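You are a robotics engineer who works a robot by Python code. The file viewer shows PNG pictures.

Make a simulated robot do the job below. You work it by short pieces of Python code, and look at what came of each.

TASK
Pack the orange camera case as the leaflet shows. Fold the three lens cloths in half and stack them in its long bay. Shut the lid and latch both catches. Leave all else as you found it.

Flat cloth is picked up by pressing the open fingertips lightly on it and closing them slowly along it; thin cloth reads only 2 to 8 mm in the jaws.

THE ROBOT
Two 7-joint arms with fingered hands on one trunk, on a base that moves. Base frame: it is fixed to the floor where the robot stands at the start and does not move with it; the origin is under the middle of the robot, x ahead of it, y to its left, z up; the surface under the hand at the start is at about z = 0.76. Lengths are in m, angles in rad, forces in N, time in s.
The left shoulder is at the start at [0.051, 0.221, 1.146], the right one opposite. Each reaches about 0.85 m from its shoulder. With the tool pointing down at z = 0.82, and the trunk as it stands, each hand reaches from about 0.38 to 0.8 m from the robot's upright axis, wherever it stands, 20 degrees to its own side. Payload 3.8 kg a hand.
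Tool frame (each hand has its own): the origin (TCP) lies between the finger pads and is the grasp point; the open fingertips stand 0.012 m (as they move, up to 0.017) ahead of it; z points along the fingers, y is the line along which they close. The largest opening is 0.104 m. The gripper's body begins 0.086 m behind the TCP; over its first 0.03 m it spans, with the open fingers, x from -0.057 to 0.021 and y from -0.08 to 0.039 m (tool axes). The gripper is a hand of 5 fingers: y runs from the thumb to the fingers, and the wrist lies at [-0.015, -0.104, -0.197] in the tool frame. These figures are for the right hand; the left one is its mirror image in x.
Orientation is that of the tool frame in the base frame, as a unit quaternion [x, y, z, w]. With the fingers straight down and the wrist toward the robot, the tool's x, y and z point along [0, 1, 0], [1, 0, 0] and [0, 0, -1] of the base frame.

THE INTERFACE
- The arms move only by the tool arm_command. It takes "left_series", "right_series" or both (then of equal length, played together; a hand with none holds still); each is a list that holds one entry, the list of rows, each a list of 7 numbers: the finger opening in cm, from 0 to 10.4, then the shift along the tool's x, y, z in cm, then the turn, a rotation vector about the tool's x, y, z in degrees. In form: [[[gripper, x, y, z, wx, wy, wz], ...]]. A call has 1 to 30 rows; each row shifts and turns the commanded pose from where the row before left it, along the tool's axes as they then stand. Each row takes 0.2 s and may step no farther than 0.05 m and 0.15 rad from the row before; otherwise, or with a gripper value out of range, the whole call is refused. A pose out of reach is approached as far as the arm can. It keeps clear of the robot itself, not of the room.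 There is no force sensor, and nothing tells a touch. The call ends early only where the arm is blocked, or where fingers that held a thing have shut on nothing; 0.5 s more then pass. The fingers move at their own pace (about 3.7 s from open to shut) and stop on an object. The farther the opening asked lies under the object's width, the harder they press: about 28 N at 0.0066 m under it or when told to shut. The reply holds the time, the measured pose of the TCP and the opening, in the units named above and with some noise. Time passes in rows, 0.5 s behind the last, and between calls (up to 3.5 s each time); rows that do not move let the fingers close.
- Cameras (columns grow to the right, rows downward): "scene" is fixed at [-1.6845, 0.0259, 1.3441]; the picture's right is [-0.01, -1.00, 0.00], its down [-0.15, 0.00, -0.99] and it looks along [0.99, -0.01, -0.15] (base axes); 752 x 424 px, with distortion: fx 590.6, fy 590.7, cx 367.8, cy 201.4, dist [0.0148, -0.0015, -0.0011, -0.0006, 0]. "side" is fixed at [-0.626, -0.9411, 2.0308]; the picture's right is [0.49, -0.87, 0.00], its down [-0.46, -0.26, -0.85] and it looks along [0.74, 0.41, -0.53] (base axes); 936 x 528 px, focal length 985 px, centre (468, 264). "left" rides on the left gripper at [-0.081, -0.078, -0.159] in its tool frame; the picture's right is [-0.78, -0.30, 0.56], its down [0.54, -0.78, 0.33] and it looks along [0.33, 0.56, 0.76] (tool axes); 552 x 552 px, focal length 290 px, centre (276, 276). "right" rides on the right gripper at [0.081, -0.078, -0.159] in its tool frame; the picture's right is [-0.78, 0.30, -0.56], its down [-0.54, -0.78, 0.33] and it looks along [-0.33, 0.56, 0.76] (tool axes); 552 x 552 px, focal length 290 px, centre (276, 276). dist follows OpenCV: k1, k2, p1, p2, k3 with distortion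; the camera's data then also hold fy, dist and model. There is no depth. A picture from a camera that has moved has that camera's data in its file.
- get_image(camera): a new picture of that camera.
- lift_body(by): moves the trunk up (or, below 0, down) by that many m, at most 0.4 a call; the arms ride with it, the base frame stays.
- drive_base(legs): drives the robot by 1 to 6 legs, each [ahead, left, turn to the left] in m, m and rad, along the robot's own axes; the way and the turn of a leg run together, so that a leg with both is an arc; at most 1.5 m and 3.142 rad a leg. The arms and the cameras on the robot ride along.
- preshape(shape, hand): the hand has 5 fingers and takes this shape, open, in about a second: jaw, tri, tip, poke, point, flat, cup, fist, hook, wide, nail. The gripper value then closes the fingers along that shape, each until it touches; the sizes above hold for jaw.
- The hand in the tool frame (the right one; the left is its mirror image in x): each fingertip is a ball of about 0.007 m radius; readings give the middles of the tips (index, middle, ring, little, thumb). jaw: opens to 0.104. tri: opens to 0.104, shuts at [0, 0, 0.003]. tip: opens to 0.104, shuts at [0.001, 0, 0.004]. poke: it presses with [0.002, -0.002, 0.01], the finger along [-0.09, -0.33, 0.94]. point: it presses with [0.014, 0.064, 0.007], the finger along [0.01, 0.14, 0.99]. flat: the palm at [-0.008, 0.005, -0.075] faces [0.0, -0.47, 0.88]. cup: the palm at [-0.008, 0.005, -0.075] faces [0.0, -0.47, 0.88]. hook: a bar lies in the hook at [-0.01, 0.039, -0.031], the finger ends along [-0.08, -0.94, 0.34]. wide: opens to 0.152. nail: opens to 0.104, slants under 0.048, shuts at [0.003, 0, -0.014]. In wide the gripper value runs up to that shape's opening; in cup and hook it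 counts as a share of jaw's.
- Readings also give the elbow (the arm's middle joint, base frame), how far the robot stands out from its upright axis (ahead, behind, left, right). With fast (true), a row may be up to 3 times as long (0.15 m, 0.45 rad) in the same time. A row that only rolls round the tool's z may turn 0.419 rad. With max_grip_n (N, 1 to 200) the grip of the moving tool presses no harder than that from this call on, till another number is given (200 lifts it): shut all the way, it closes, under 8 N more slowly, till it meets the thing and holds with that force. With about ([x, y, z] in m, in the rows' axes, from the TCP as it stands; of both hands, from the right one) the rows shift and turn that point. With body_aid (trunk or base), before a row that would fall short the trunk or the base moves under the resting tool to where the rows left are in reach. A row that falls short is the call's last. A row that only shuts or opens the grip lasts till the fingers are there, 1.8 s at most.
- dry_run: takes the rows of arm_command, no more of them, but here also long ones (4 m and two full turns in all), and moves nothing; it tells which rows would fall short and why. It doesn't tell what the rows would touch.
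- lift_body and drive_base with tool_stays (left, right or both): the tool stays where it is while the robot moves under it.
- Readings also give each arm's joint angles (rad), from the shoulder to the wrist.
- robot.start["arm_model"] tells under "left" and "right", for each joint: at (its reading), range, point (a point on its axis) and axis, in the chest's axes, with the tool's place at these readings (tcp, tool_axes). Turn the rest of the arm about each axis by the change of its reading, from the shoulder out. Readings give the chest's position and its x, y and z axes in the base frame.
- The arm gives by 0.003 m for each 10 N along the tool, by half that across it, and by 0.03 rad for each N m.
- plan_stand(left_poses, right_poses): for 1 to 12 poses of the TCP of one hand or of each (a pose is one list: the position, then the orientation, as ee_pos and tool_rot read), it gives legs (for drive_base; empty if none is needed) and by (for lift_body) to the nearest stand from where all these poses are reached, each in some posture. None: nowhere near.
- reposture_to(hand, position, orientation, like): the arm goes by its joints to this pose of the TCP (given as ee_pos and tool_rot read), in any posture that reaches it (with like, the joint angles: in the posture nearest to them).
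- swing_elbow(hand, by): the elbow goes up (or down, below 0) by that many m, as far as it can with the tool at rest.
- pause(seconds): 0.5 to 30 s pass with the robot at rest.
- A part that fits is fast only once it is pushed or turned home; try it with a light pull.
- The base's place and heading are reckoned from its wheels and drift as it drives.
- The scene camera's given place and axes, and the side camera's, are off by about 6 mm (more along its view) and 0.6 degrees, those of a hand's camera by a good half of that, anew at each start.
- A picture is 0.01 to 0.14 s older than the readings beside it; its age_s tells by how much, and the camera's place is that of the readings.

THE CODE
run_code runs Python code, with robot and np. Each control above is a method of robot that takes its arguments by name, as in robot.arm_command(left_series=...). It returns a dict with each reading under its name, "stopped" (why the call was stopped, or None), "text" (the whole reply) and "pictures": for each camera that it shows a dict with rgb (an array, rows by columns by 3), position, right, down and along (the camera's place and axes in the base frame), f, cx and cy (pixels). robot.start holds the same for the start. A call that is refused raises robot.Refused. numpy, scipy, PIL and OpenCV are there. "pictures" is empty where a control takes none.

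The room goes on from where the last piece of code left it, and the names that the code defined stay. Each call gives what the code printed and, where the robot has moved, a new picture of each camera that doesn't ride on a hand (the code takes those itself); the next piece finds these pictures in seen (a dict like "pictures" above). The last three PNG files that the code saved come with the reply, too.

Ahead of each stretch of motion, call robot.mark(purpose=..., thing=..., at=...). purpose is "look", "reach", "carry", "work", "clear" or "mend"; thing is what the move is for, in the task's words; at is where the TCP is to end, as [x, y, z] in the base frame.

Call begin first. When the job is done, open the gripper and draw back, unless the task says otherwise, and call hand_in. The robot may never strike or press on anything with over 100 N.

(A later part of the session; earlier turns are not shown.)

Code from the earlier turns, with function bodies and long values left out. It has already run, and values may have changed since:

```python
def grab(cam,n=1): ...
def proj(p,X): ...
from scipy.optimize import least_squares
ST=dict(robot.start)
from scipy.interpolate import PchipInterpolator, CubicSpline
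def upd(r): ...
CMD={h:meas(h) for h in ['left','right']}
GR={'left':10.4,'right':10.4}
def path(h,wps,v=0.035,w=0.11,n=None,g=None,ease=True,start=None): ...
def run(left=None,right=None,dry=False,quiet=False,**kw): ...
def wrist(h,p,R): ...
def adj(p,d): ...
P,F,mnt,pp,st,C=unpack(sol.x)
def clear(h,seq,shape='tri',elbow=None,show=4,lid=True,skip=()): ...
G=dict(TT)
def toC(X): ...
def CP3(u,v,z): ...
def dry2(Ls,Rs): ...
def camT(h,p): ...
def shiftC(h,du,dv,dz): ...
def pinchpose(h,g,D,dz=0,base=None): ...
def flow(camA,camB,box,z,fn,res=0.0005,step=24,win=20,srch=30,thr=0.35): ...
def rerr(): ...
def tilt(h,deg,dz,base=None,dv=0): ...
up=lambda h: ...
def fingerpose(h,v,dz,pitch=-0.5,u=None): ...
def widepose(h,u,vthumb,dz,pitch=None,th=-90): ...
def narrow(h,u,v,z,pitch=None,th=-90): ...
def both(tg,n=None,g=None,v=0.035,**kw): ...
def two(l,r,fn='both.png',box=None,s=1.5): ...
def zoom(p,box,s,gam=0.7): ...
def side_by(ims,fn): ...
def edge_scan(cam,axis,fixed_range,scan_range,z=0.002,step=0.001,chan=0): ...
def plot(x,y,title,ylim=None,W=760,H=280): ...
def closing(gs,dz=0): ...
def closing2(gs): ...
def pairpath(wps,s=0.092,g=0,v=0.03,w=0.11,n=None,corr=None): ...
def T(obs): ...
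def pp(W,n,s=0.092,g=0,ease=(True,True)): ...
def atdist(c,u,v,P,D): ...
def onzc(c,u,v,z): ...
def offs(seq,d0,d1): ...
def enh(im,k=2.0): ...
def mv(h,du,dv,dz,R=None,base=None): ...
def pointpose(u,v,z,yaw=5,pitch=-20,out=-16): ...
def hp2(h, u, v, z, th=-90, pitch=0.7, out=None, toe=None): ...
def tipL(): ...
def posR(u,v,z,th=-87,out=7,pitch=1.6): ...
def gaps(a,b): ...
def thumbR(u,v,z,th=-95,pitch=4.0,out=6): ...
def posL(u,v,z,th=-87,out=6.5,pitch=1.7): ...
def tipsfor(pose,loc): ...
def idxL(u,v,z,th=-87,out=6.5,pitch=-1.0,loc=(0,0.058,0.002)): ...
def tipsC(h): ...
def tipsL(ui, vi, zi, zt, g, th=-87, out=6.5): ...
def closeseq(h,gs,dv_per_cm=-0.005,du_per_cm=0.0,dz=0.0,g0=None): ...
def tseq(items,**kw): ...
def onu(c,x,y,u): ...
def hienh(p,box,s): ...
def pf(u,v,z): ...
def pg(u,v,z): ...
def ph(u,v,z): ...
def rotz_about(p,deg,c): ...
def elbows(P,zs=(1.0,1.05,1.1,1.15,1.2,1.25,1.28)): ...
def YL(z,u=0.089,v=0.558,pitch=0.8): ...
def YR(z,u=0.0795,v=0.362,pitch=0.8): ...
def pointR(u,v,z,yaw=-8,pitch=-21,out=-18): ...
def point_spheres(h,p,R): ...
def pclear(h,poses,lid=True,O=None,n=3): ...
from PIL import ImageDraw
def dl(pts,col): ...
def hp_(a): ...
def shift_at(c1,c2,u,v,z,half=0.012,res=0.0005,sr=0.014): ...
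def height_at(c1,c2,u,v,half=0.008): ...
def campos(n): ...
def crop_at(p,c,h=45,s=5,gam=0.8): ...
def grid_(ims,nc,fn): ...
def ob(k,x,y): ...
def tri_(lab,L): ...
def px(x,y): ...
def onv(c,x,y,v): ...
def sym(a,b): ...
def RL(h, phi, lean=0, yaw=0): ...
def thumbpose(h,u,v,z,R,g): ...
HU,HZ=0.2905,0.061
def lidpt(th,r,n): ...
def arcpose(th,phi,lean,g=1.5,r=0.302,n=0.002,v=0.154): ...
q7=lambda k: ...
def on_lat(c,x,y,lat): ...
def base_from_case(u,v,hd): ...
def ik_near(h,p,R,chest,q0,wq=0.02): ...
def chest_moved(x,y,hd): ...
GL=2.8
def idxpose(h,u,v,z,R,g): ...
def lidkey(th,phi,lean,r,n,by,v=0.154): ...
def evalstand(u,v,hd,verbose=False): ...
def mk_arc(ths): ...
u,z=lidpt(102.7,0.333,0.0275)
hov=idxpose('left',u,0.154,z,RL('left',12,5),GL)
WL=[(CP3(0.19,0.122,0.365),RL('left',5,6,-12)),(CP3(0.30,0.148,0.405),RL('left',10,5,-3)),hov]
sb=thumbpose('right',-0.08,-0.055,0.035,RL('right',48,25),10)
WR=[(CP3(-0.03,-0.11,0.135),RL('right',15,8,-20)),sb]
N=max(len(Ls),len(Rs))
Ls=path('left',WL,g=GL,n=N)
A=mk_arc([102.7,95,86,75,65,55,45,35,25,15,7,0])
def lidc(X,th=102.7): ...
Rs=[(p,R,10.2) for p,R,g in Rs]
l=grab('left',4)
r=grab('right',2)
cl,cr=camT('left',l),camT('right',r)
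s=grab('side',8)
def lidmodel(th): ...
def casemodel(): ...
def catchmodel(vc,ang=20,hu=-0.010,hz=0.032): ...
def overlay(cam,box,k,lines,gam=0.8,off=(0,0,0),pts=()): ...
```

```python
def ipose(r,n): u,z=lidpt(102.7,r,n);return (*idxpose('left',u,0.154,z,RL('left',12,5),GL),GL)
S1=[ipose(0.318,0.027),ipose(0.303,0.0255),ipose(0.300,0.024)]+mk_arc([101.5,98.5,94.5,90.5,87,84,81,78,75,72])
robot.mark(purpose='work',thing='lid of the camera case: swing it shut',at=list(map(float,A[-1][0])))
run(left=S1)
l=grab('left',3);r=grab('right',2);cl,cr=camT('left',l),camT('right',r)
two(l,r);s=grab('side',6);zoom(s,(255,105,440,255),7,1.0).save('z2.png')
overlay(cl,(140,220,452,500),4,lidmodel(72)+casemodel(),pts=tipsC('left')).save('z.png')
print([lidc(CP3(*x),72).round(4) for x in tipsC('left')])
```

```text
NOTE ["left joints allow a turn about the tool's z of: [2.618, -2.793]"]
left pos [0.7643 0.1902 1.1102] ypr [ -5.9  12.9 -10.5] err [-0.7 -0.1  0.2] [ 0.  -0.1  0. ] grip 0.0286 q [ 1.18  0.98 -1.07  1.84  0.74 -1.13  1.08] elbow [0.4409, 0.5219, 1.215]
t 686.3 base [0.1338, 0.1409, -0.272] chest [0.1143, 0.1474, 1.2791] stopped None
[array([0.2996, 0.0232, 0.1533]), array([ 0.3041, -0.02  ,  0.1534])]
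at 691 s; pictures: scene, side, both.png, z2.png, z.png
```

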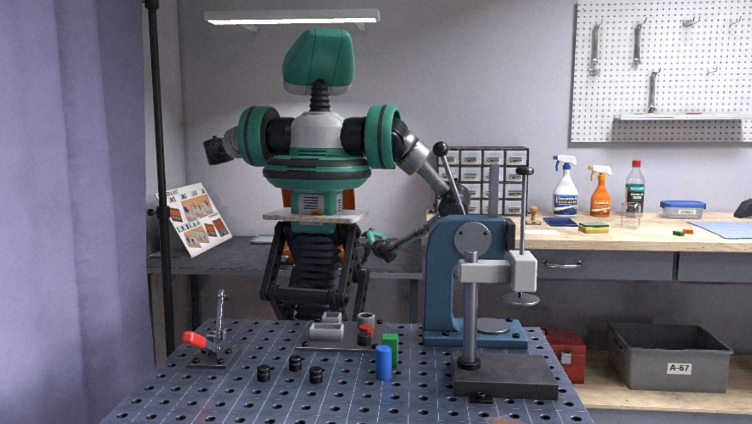

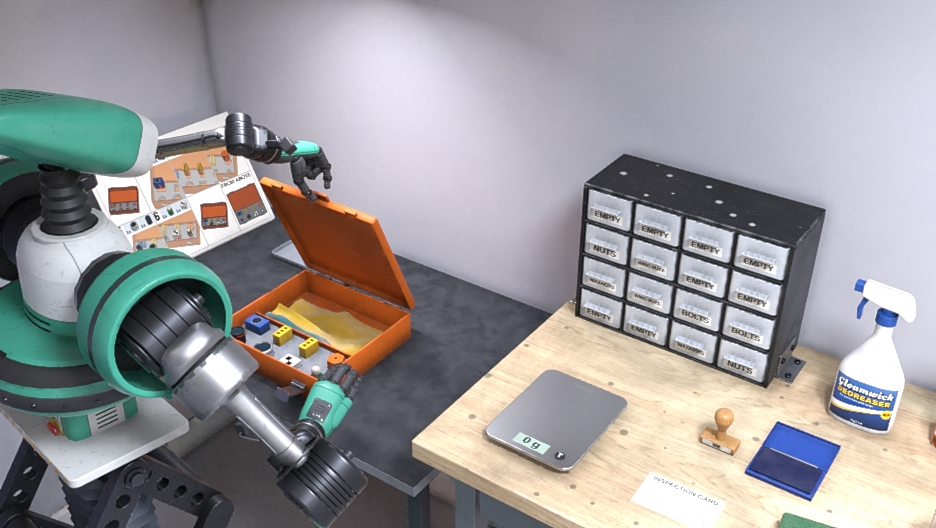

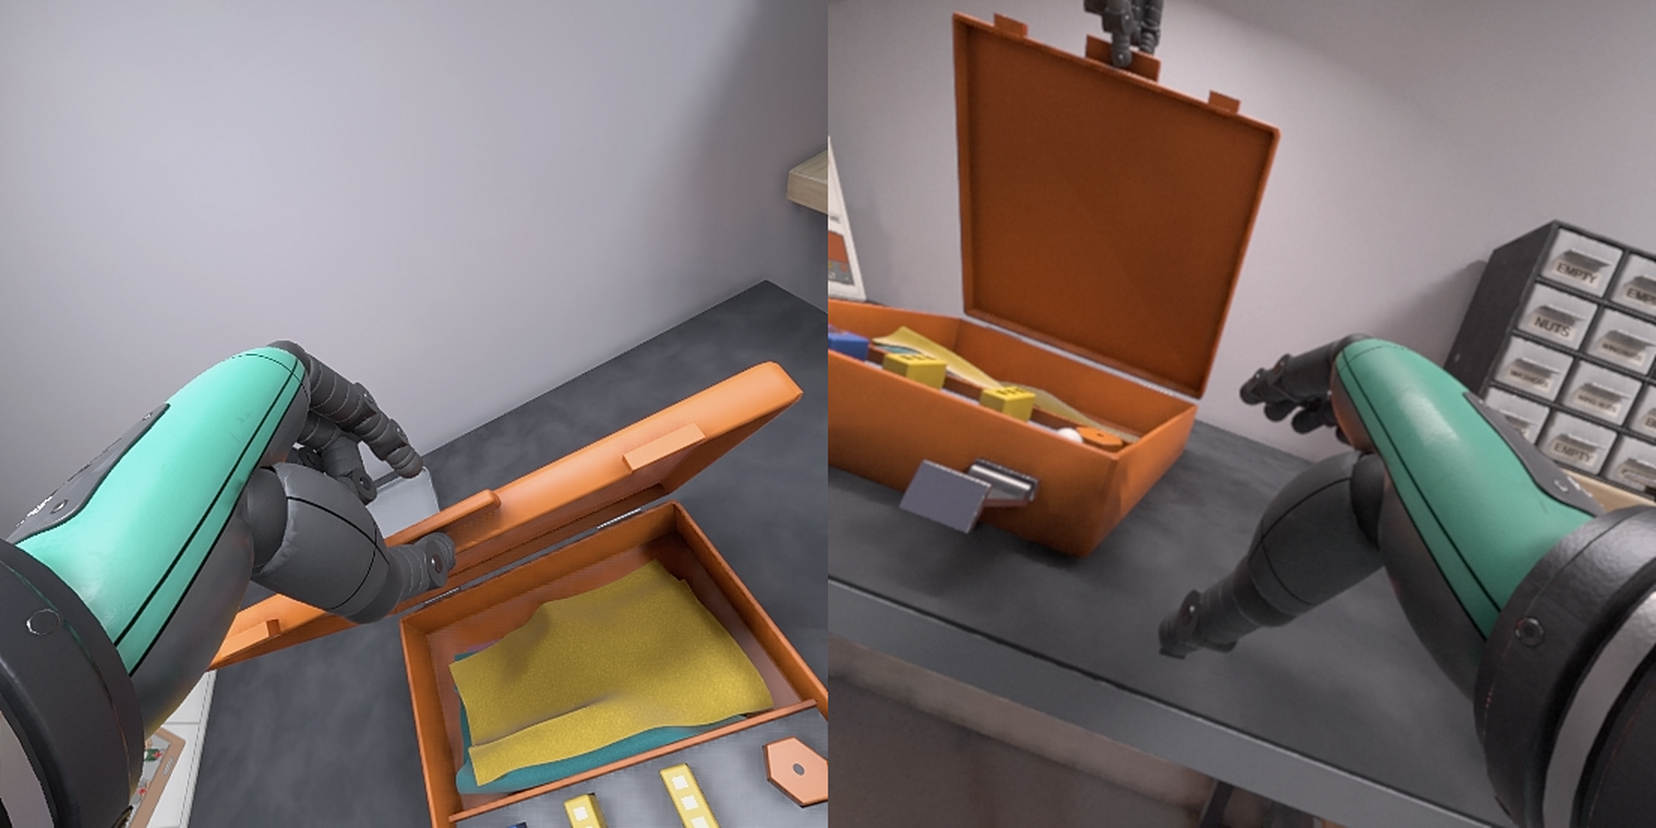

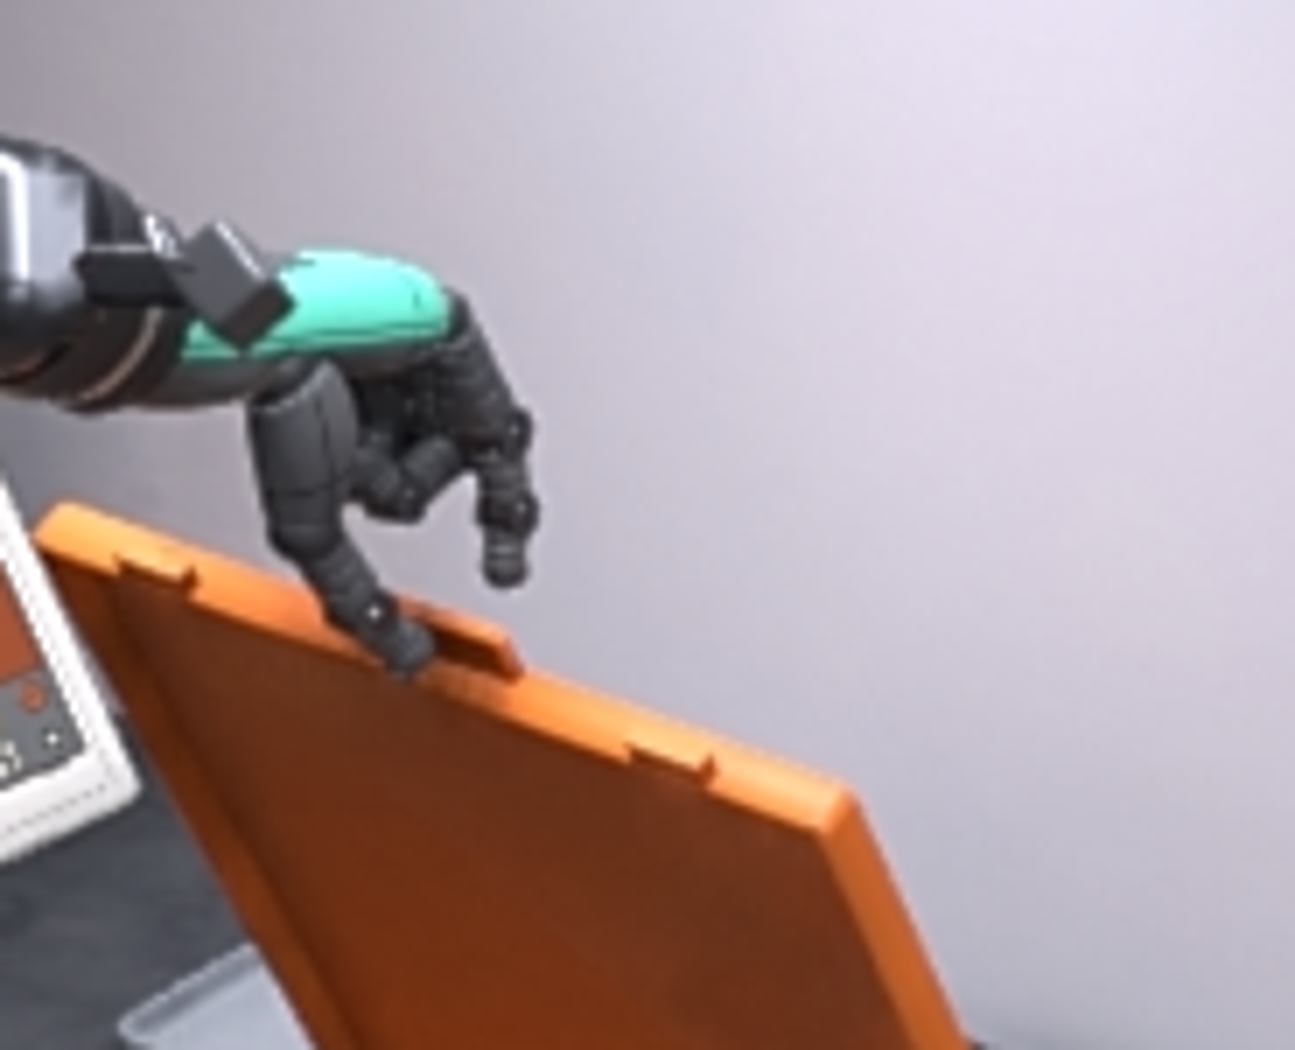

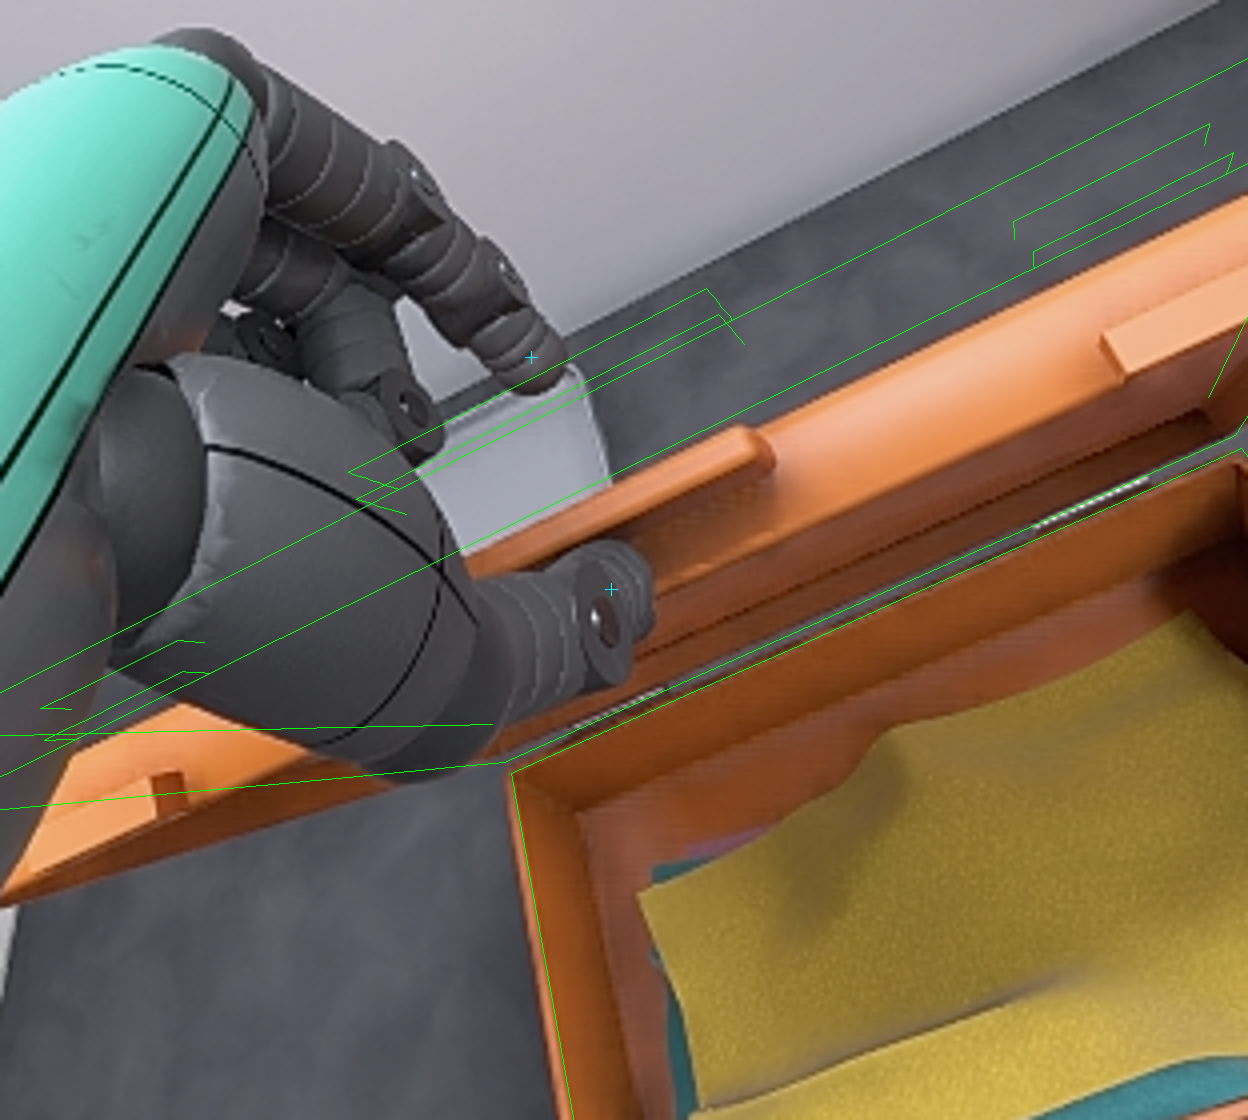

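```python
def P_(th,r,n,v): u,z=lidpt(th,r,n);return np.array([u,v,z])
obs=[((0.2995,0.0058,0.0710),(1100,338)),((0.2995,0.0,0.0710),(1125,378)),((0.2995,0.0058,0.2364),(150,775)),((0.2995,0.0,0.2364),(157,818)),((0.3095,0.0155,0.119),(743,420))]
def f(x): return np.concatenate([proj(cl,CP3(*P_(x[0],a[0]+x[1],a[1],a[2]+x[2])))-(np.array(b_)/4-0.5+[140,220]) for a,b_ in obs])
rr=least_squares(f,[67,0,0]);print(rr.x,rr.fun.round(1));th=rr.x[0]
print([(lidc(CP3(*x),th)-[rr.x[1],0,0]).round(4) for x in tipsC('left')])
overlay(cl,(140,220,552,500),3.6,lidmodel(th)+casemodel(),pts=tipsC('left')).save('z.png')
A2=mk_arc([69,64,58,52,46,40,34,28,22,16,11,7,4,2,0.6])
print(dry2(A2,None),gaps(A2,[CMD['right']]*len(A2)))
```

```text
[67.5401  0.0108  0.0016] [-0.7 -0.3 -1.1 -1.2  0.5  2.6  0.7  1.   0.9 -1.5]
[array([0.286 , 0.0464, 0.1533]), array([0.2939, 0.0037, 0.1534])]
every row is in reach [0.348, 0.328, 0.305, 0.283, 0.262, 0.243, 0.215, 0.188, 0.166, 0.149, 0.141, 0.137, 0.136, 0.136, 0.137]
at 693 s; pictures: scene, side, z.png
```

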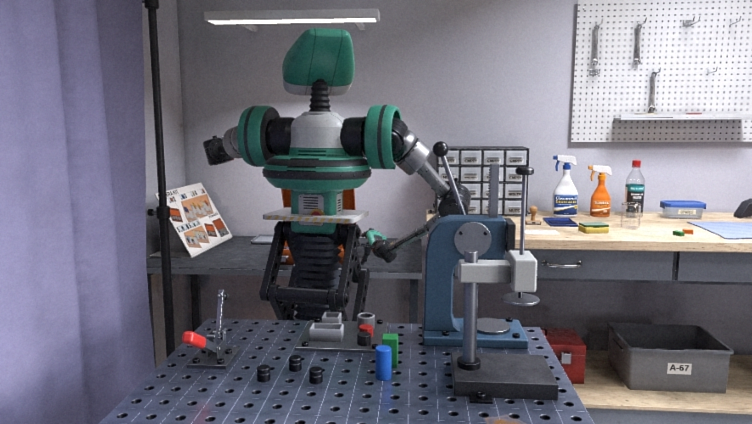

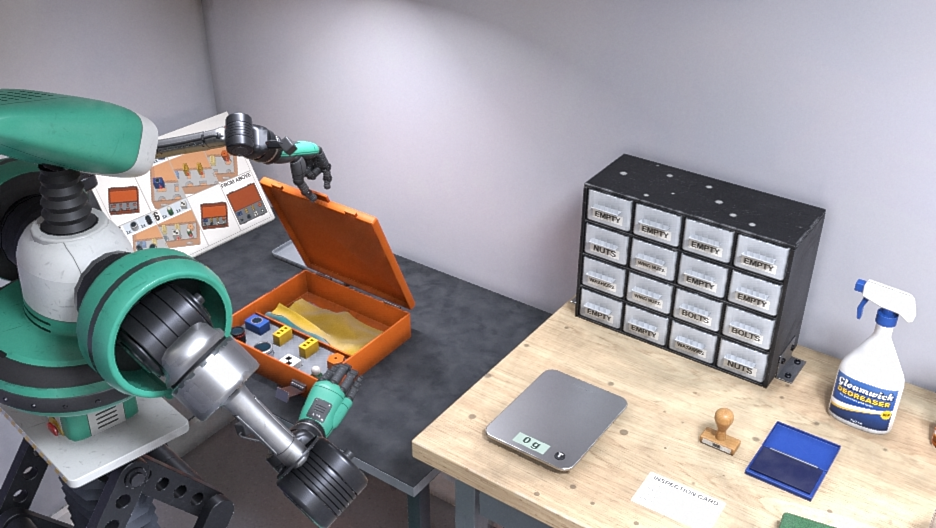

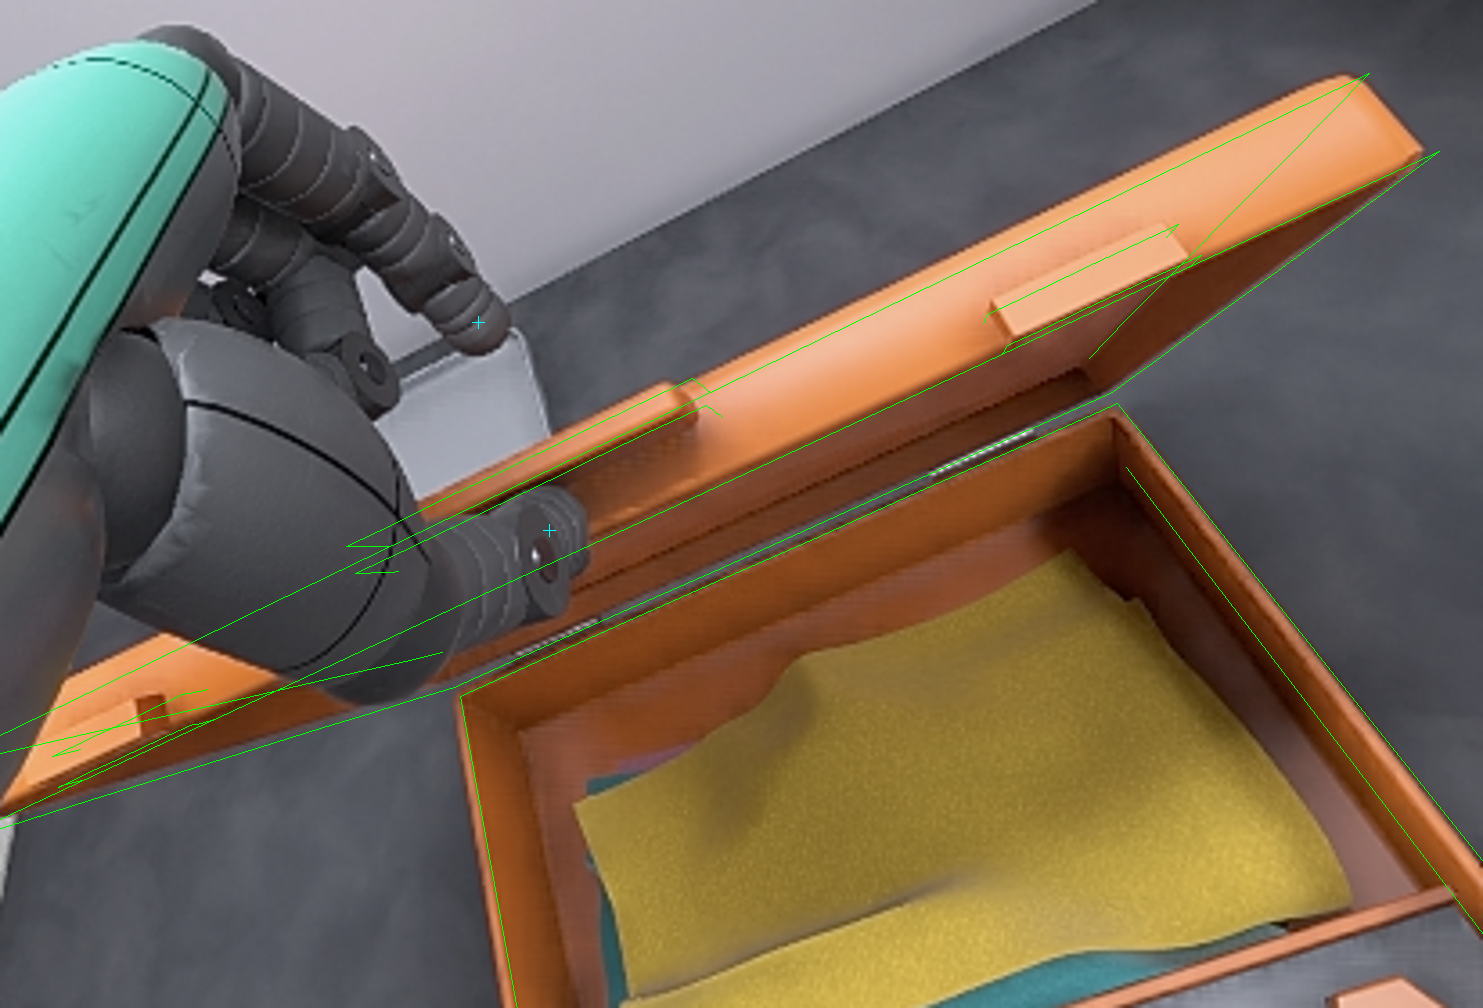

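```python
r=grab('right',8);cr=camT('right',r)
a=zoom(r,(155,0,245,70),9,0.7);b_=overlay(cr,(155,0,245,70),9,lidmodel(67.5),gam=0.7,pts=tipsC('left'))
side_by([a,b_],'z.png')
s=grab('side',10);cs=adj(s,mnt['S']);cs=dict(cs);cs['position']=cs['position']+(CP3(0,-0.0062,0)-CP3(0,0,0))
overlay(cs,(255,165,390,235),11,lidmodel(67.5),gam=0.9,pts=tipsC('left')).save('z2.png')
```

```text
at 702 s; pictures: z.png, z2.png
```

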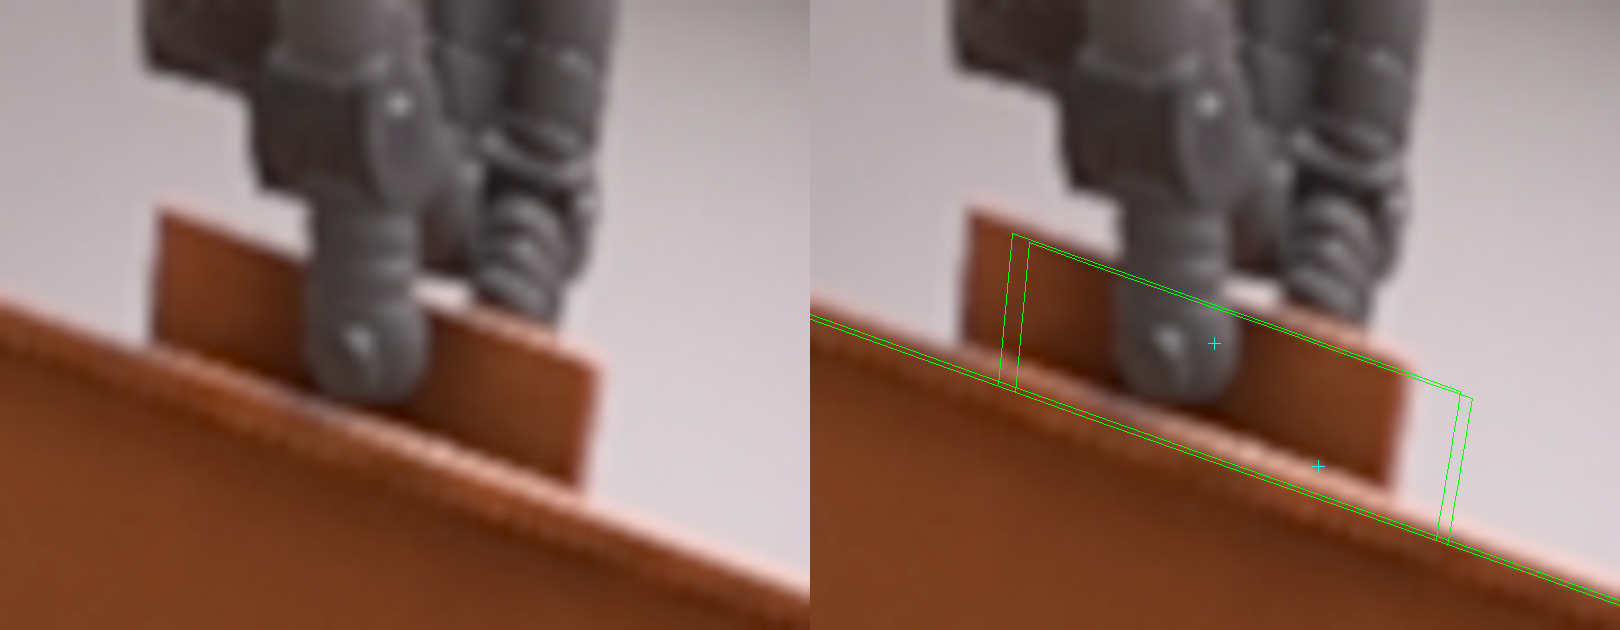

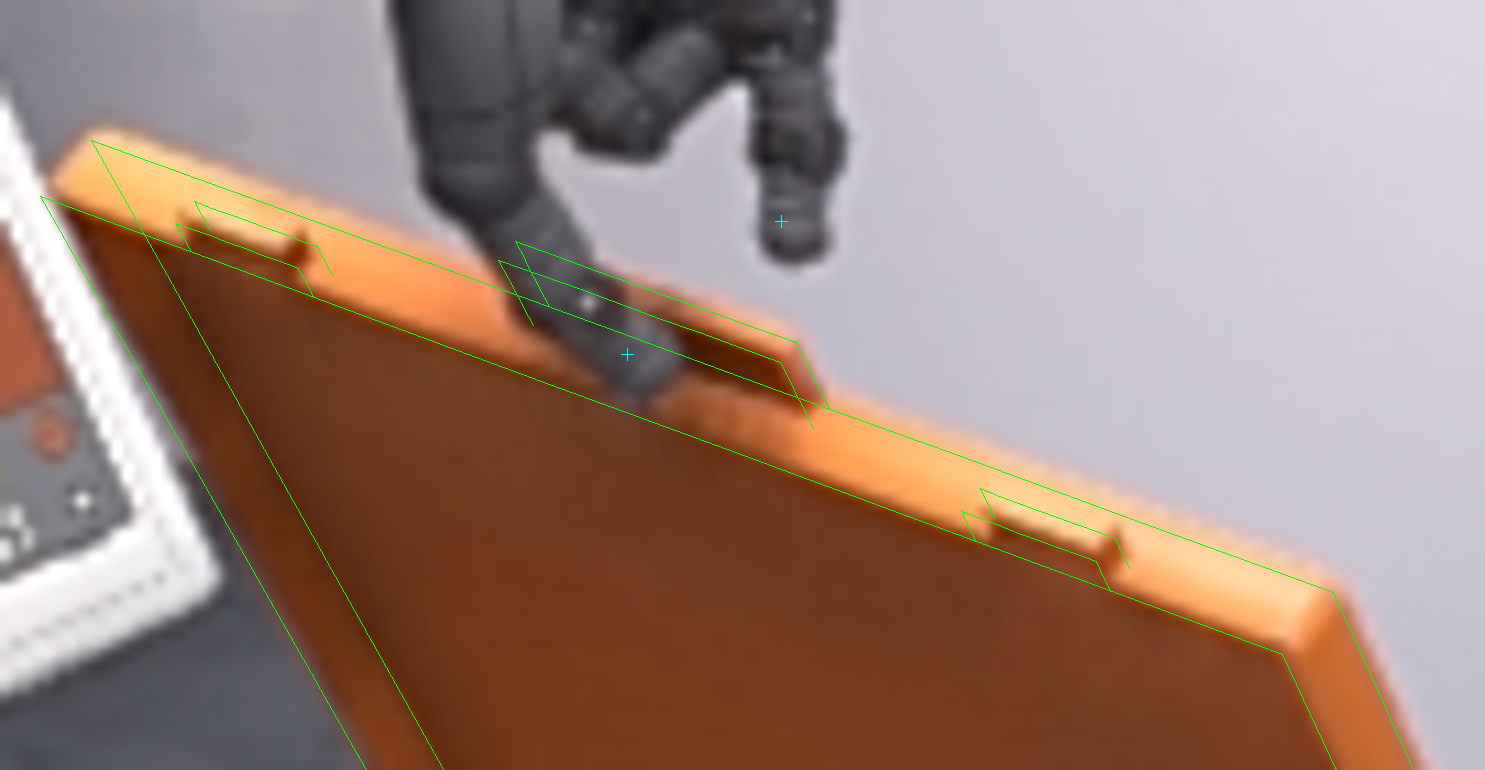

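```python
def mk_arc2(ths):
    out=[]
    for th,(p,R,g) in zip(ths,mk_arc(ths)):
        dr=np.interp(th,[0,40,70],[0.001,0.002,0.002]);t=np.radians(th)
        out.append((p+CP3(-dr*np.cos(t),0,dr*np.sin(t))-CP3(0,0,0),R,g))
    return out
A2=mk_arc2([69,64,58,52,46,40,34,28,22,16.5,12,8,5,3.2,2.2,1.5])
run(left=A2)
l=grab('left',2);r=grab('right',2);cl,cr=camT('left',l),camT('right',r)
two(l,r)
overlay(cl,(140,150,552,500),3.4,lidmodel(0)+casemodel()+catchmodel(0.056)+catchmodel(0.254),pts=tipsC('left')).save('z.png')
overlay(cr,(0,150,330,450),4,lidmodel(0)+casemodel()+catchmodel(0.056),pts=tipsC('right')+tipsC('left')).save('z2.png')
print(tipsC('left'))
```

```text
NOTE ["left joints allow a turn about the tool's z of: [2.269, -3.142]"]
left pos [0.5648 0.2116 0.8369] ypr [ -5.6  47.6 -22.1] err [-0.1  0.1  0.9] [ 0.1 -0.1 -0.3] grip 0.0265 q [ 0.33  1.   -1.46  1.81 -1.37 -1.13  2.55] elbow [0.3279, 0.555, 1.1031]
t 707.6 base [0.1338, 0.1409, -0.272] chest [0.1146, 0.1471, 1.2788] stopped None
(array([0.0147, 0.1535, 0.0921]), array([-0.0138,  0.1542,  0.0605]))
at 709 s; pictures: scene, side, both.png, z.png, z2.png
```

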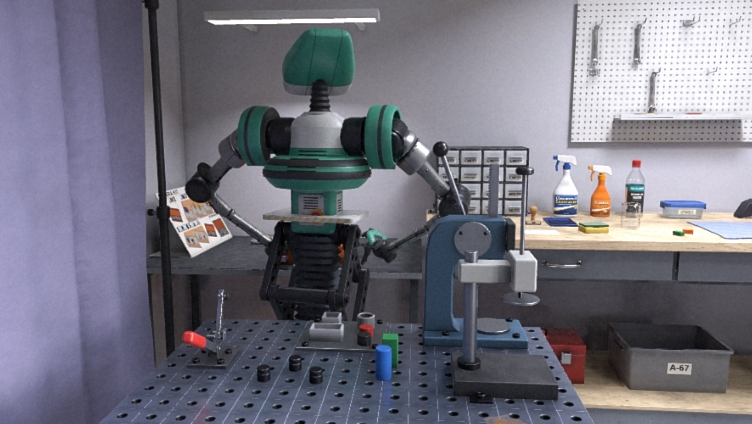

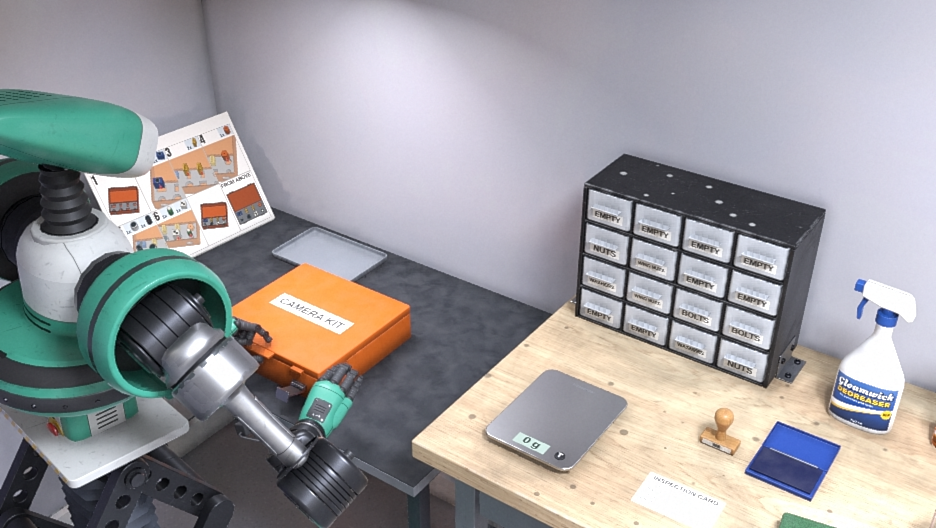

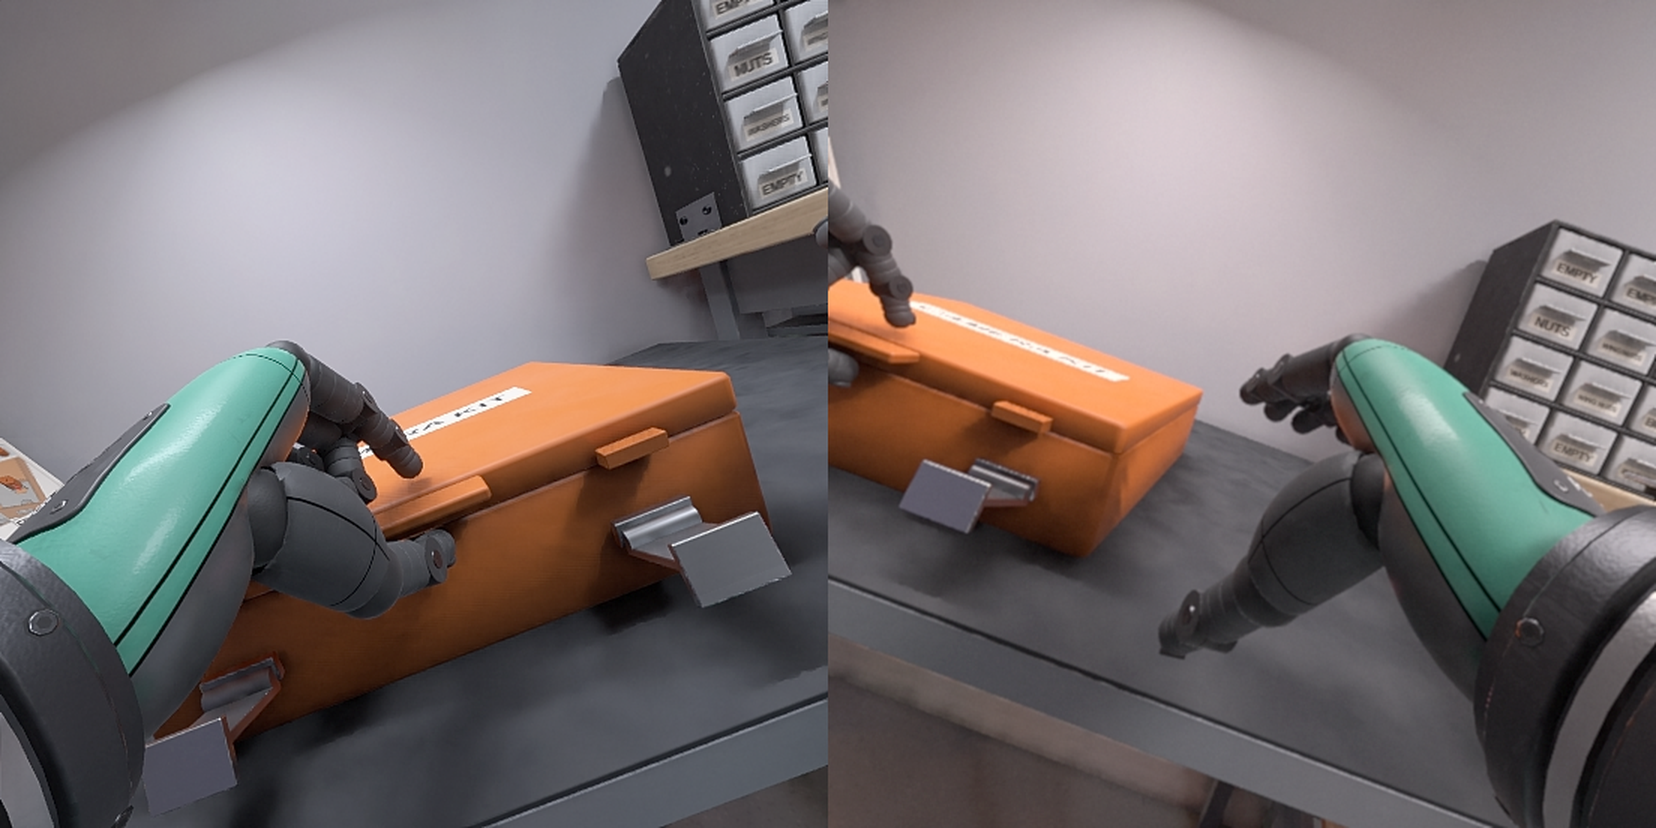

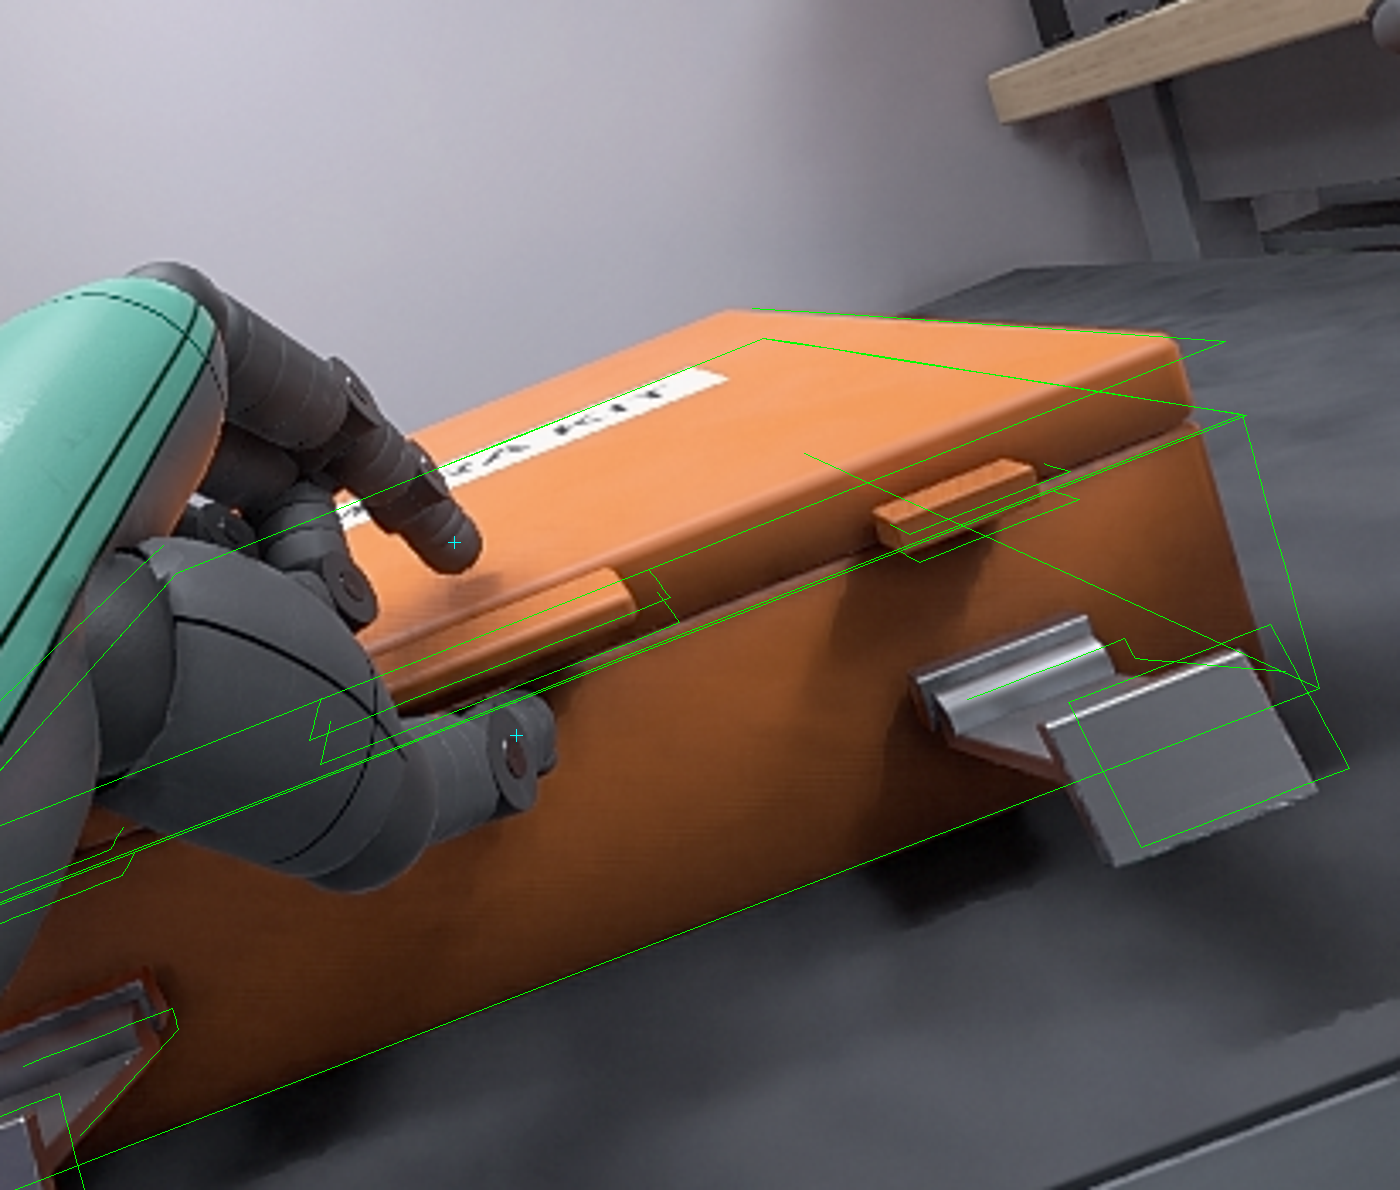

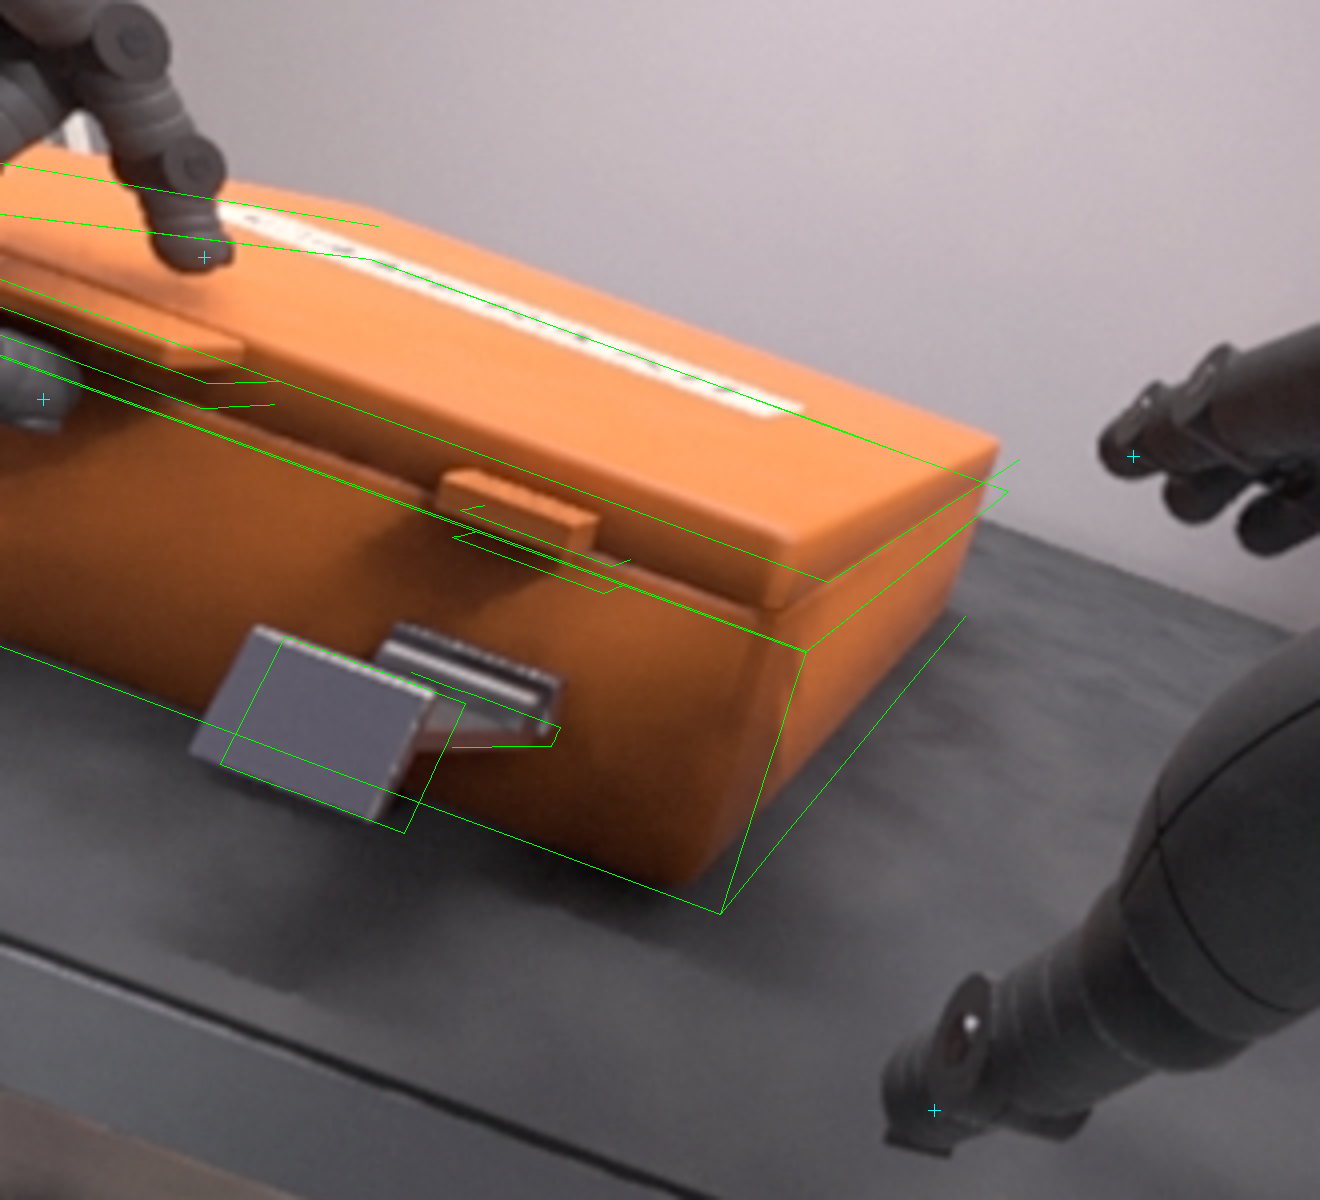

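```python
pl=lambda x,y:(cl,140+x/3.4-0.5,150+y/3.4-0.5);pr=lambda x,y:(cr,x/4-0.5,150+y/4-0.5)
for lab,a,b_ in [('TL',(1045,722),(255,627)),('TR',(1243,650),(435,690)),('BR',(1318,792),(372,822)),('BL',(1115,866),(190,750)),('lug TL',(880,520),(442,482)),('lug TR',(1035,470),(578,530)),('base TL',(910,680),(398,624)),('base TR',(1087,617),(562,682))]:
    X,e=T([pl(*a),pr(*b_)]);print(lab,toC(X).round(4),e)
GC=9.0;RC=RL('right',55,30)
def tp(u,z,v=0.060,R=None,h='right'): return (*thumbpose(h,u,v,z,RC if R is None else R,GC),GC)
def catch_arc(angs,hu=-0.010,hz=0.033,**k): return [tp(hu-0.0445*np.cos(np.radians(a))+0.0026,hz+0.0445*np.sin(np.radians(a))-0.0108,**k) for a in angs]
Rs=path('right',[thumbpose('right',-0.086,0.02,0.036,RL('right',53,28),GC),tp(-0.080,0.030)[:2]],g=GC)
C1=[tp(-0.066,0.022),tp(-0.052,0.016)]+catch_arc([-4,8,20,32,44,55,65])
Lp=(*mv('left',0,0,-0.0075),GL)
print(len(Rs),dry2([Lp],Rs+C1),gaps([Lp]*len(Rs+C1),Rs+C1))
FT=np.array([[0.006,0.052,0.003],[-0.011,0.052,0.004],[-0.028,0.053,0],[-0.043,0.05,-0.019]])
print([toC(C1[1][0]+C1[1][1]@x).round(3) for x in FT],toC(wrist('right',*C1[1][:2])))
```

```text
TL [-0.0499  0.0768  0.0497] [0.5, 0.5]
TR [-0.0494  0.0456  0.0493] [1.1, 1.1]
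BR [-0.0565  0.0457  0.0286] [0.6, 0.6]
BL [-0.0573  0.077   0.0297] [0.6, 0.6]
lug TL [-0.0097  0.0764  0.0716] [0.4, 0.4]
lug TR [-0.0115  0.0473  0.0714] [0.7, 0.7]
base TL [-0.006   0.0798  0.0383] [0.4, 0.4]
base TR [-0.0067  0.044   0.0384] [1.1, 1.1]
5 every row is in reach [0.123, 0.1, 0.078, 0.059, 0.051, 0.047, 0.044, 0.043, 0.04, 0.038, 0.036, 0.035, 0.035, 0.034]
[array([0.006, 0.065, 0.103]), array([0.013, 0.051, 0.098]), array([0.018, 0.034, 0.096]), array([0.009, 0.012, 0.098])] [-0.2176 -0.053   0.0686]
at 711 s; pictures: scene, side
```

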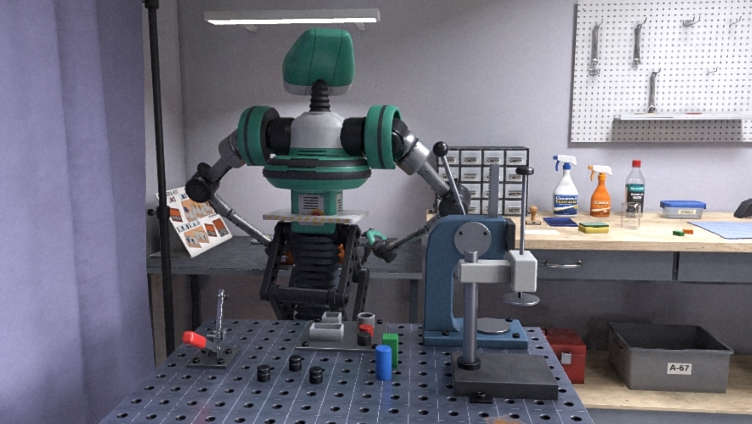

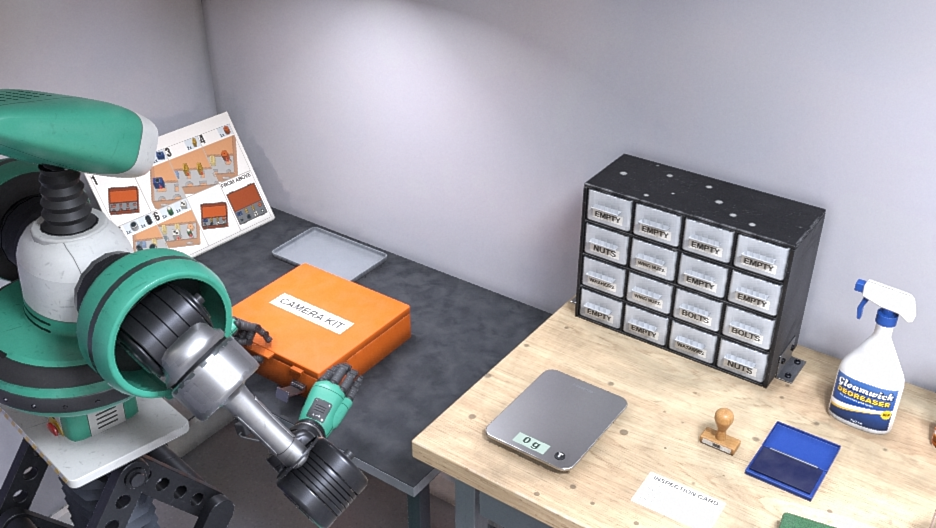

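```python
robot.mark(purpose='reach',thing='right catch of the case, with the left hand holding the lid down',at=list(map(float,C1[1][0])))
Rs=path('right',[thumbpose('right',-0.086,0.02,0.036,RL('right',53,28),GC),tp(-0.078,0.029,0.061)[:2]],g=GC)
Ls=path('left',[mv('left',0,0,-0.0075)],n=len(Rs),g=GL)
run(left=Ls,right=Rs)
l=grab('left',2);r=grab('right',2);cl,cr=camT('left',l),camT('right',r)
two(l,r)
OFF=np.array([-0.001,0.005,0.001])
overlay(cl,(240,250,552,500),4,catchmodel(0.056),off=OFF,pts=tipsC('left')+tipsC('right')).save('z.png')
overlay(cr,(100,230,400,500),4,casemodel()+catchmodel(0.056),off=OFF,pts=tipsC('right')+tipsC('left')).save('z2.png')
print(tipsC('left'),tipsC('right'),np.round(ST['right_fingertips'],4))
```

```text
NOTE ["left joints allow a turn about the tool's z of: [2.269, -3.142]", "right joints allow a turn about the tool's z of: [2.443, -4.887]"]
left pos [0.5642 0.2114 0.8305] ypr [ -5.4  47.6 -22.1] err [-0.7 -0.1  2. ] [ 0.   0.1 -0.4] grip 0.0272 q [ 0.32  0.98 -1.46  1.78 -1.38 -1.13  2.57] elbow [0.327, 0.552, 1.0989]
right pos [0.5072 0.1221 0.8321] ypr [-5.8 55.2 29.9] err [-0.5  0.6  0.4] [-0.2 -0.  -0.2] grip 0.0884 q [ 0.4   0.47 -1.56  1.49 -1.7  -0.95  2.59] elbow [0.1619, -0.2042, 1.022]
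t 713.5 base [0.1338, 0.1409, -0.272] chest [0.1141, 0.147, 1.2788] stopped None
(array([0.0153, 0.1535, 0.0863]), array([-0.0143,  0.1539,  0.0541])) (array([-0.0213,  0.0677,  0.1154]), array([-0.0788,  0.0617,  0.0293])) [[ 0.0064  0.0507  0.0039]
 [-0.0109  0.0515  0.0043]
 [-0.0272  0.0533 -0.0006]
 [-0.0432  0.0515 -0.0172]
 [ 0.0003 -0.0528  0.0026]]
at 713 s; pictures: scene, side, both.png, z.png, z2.png
```

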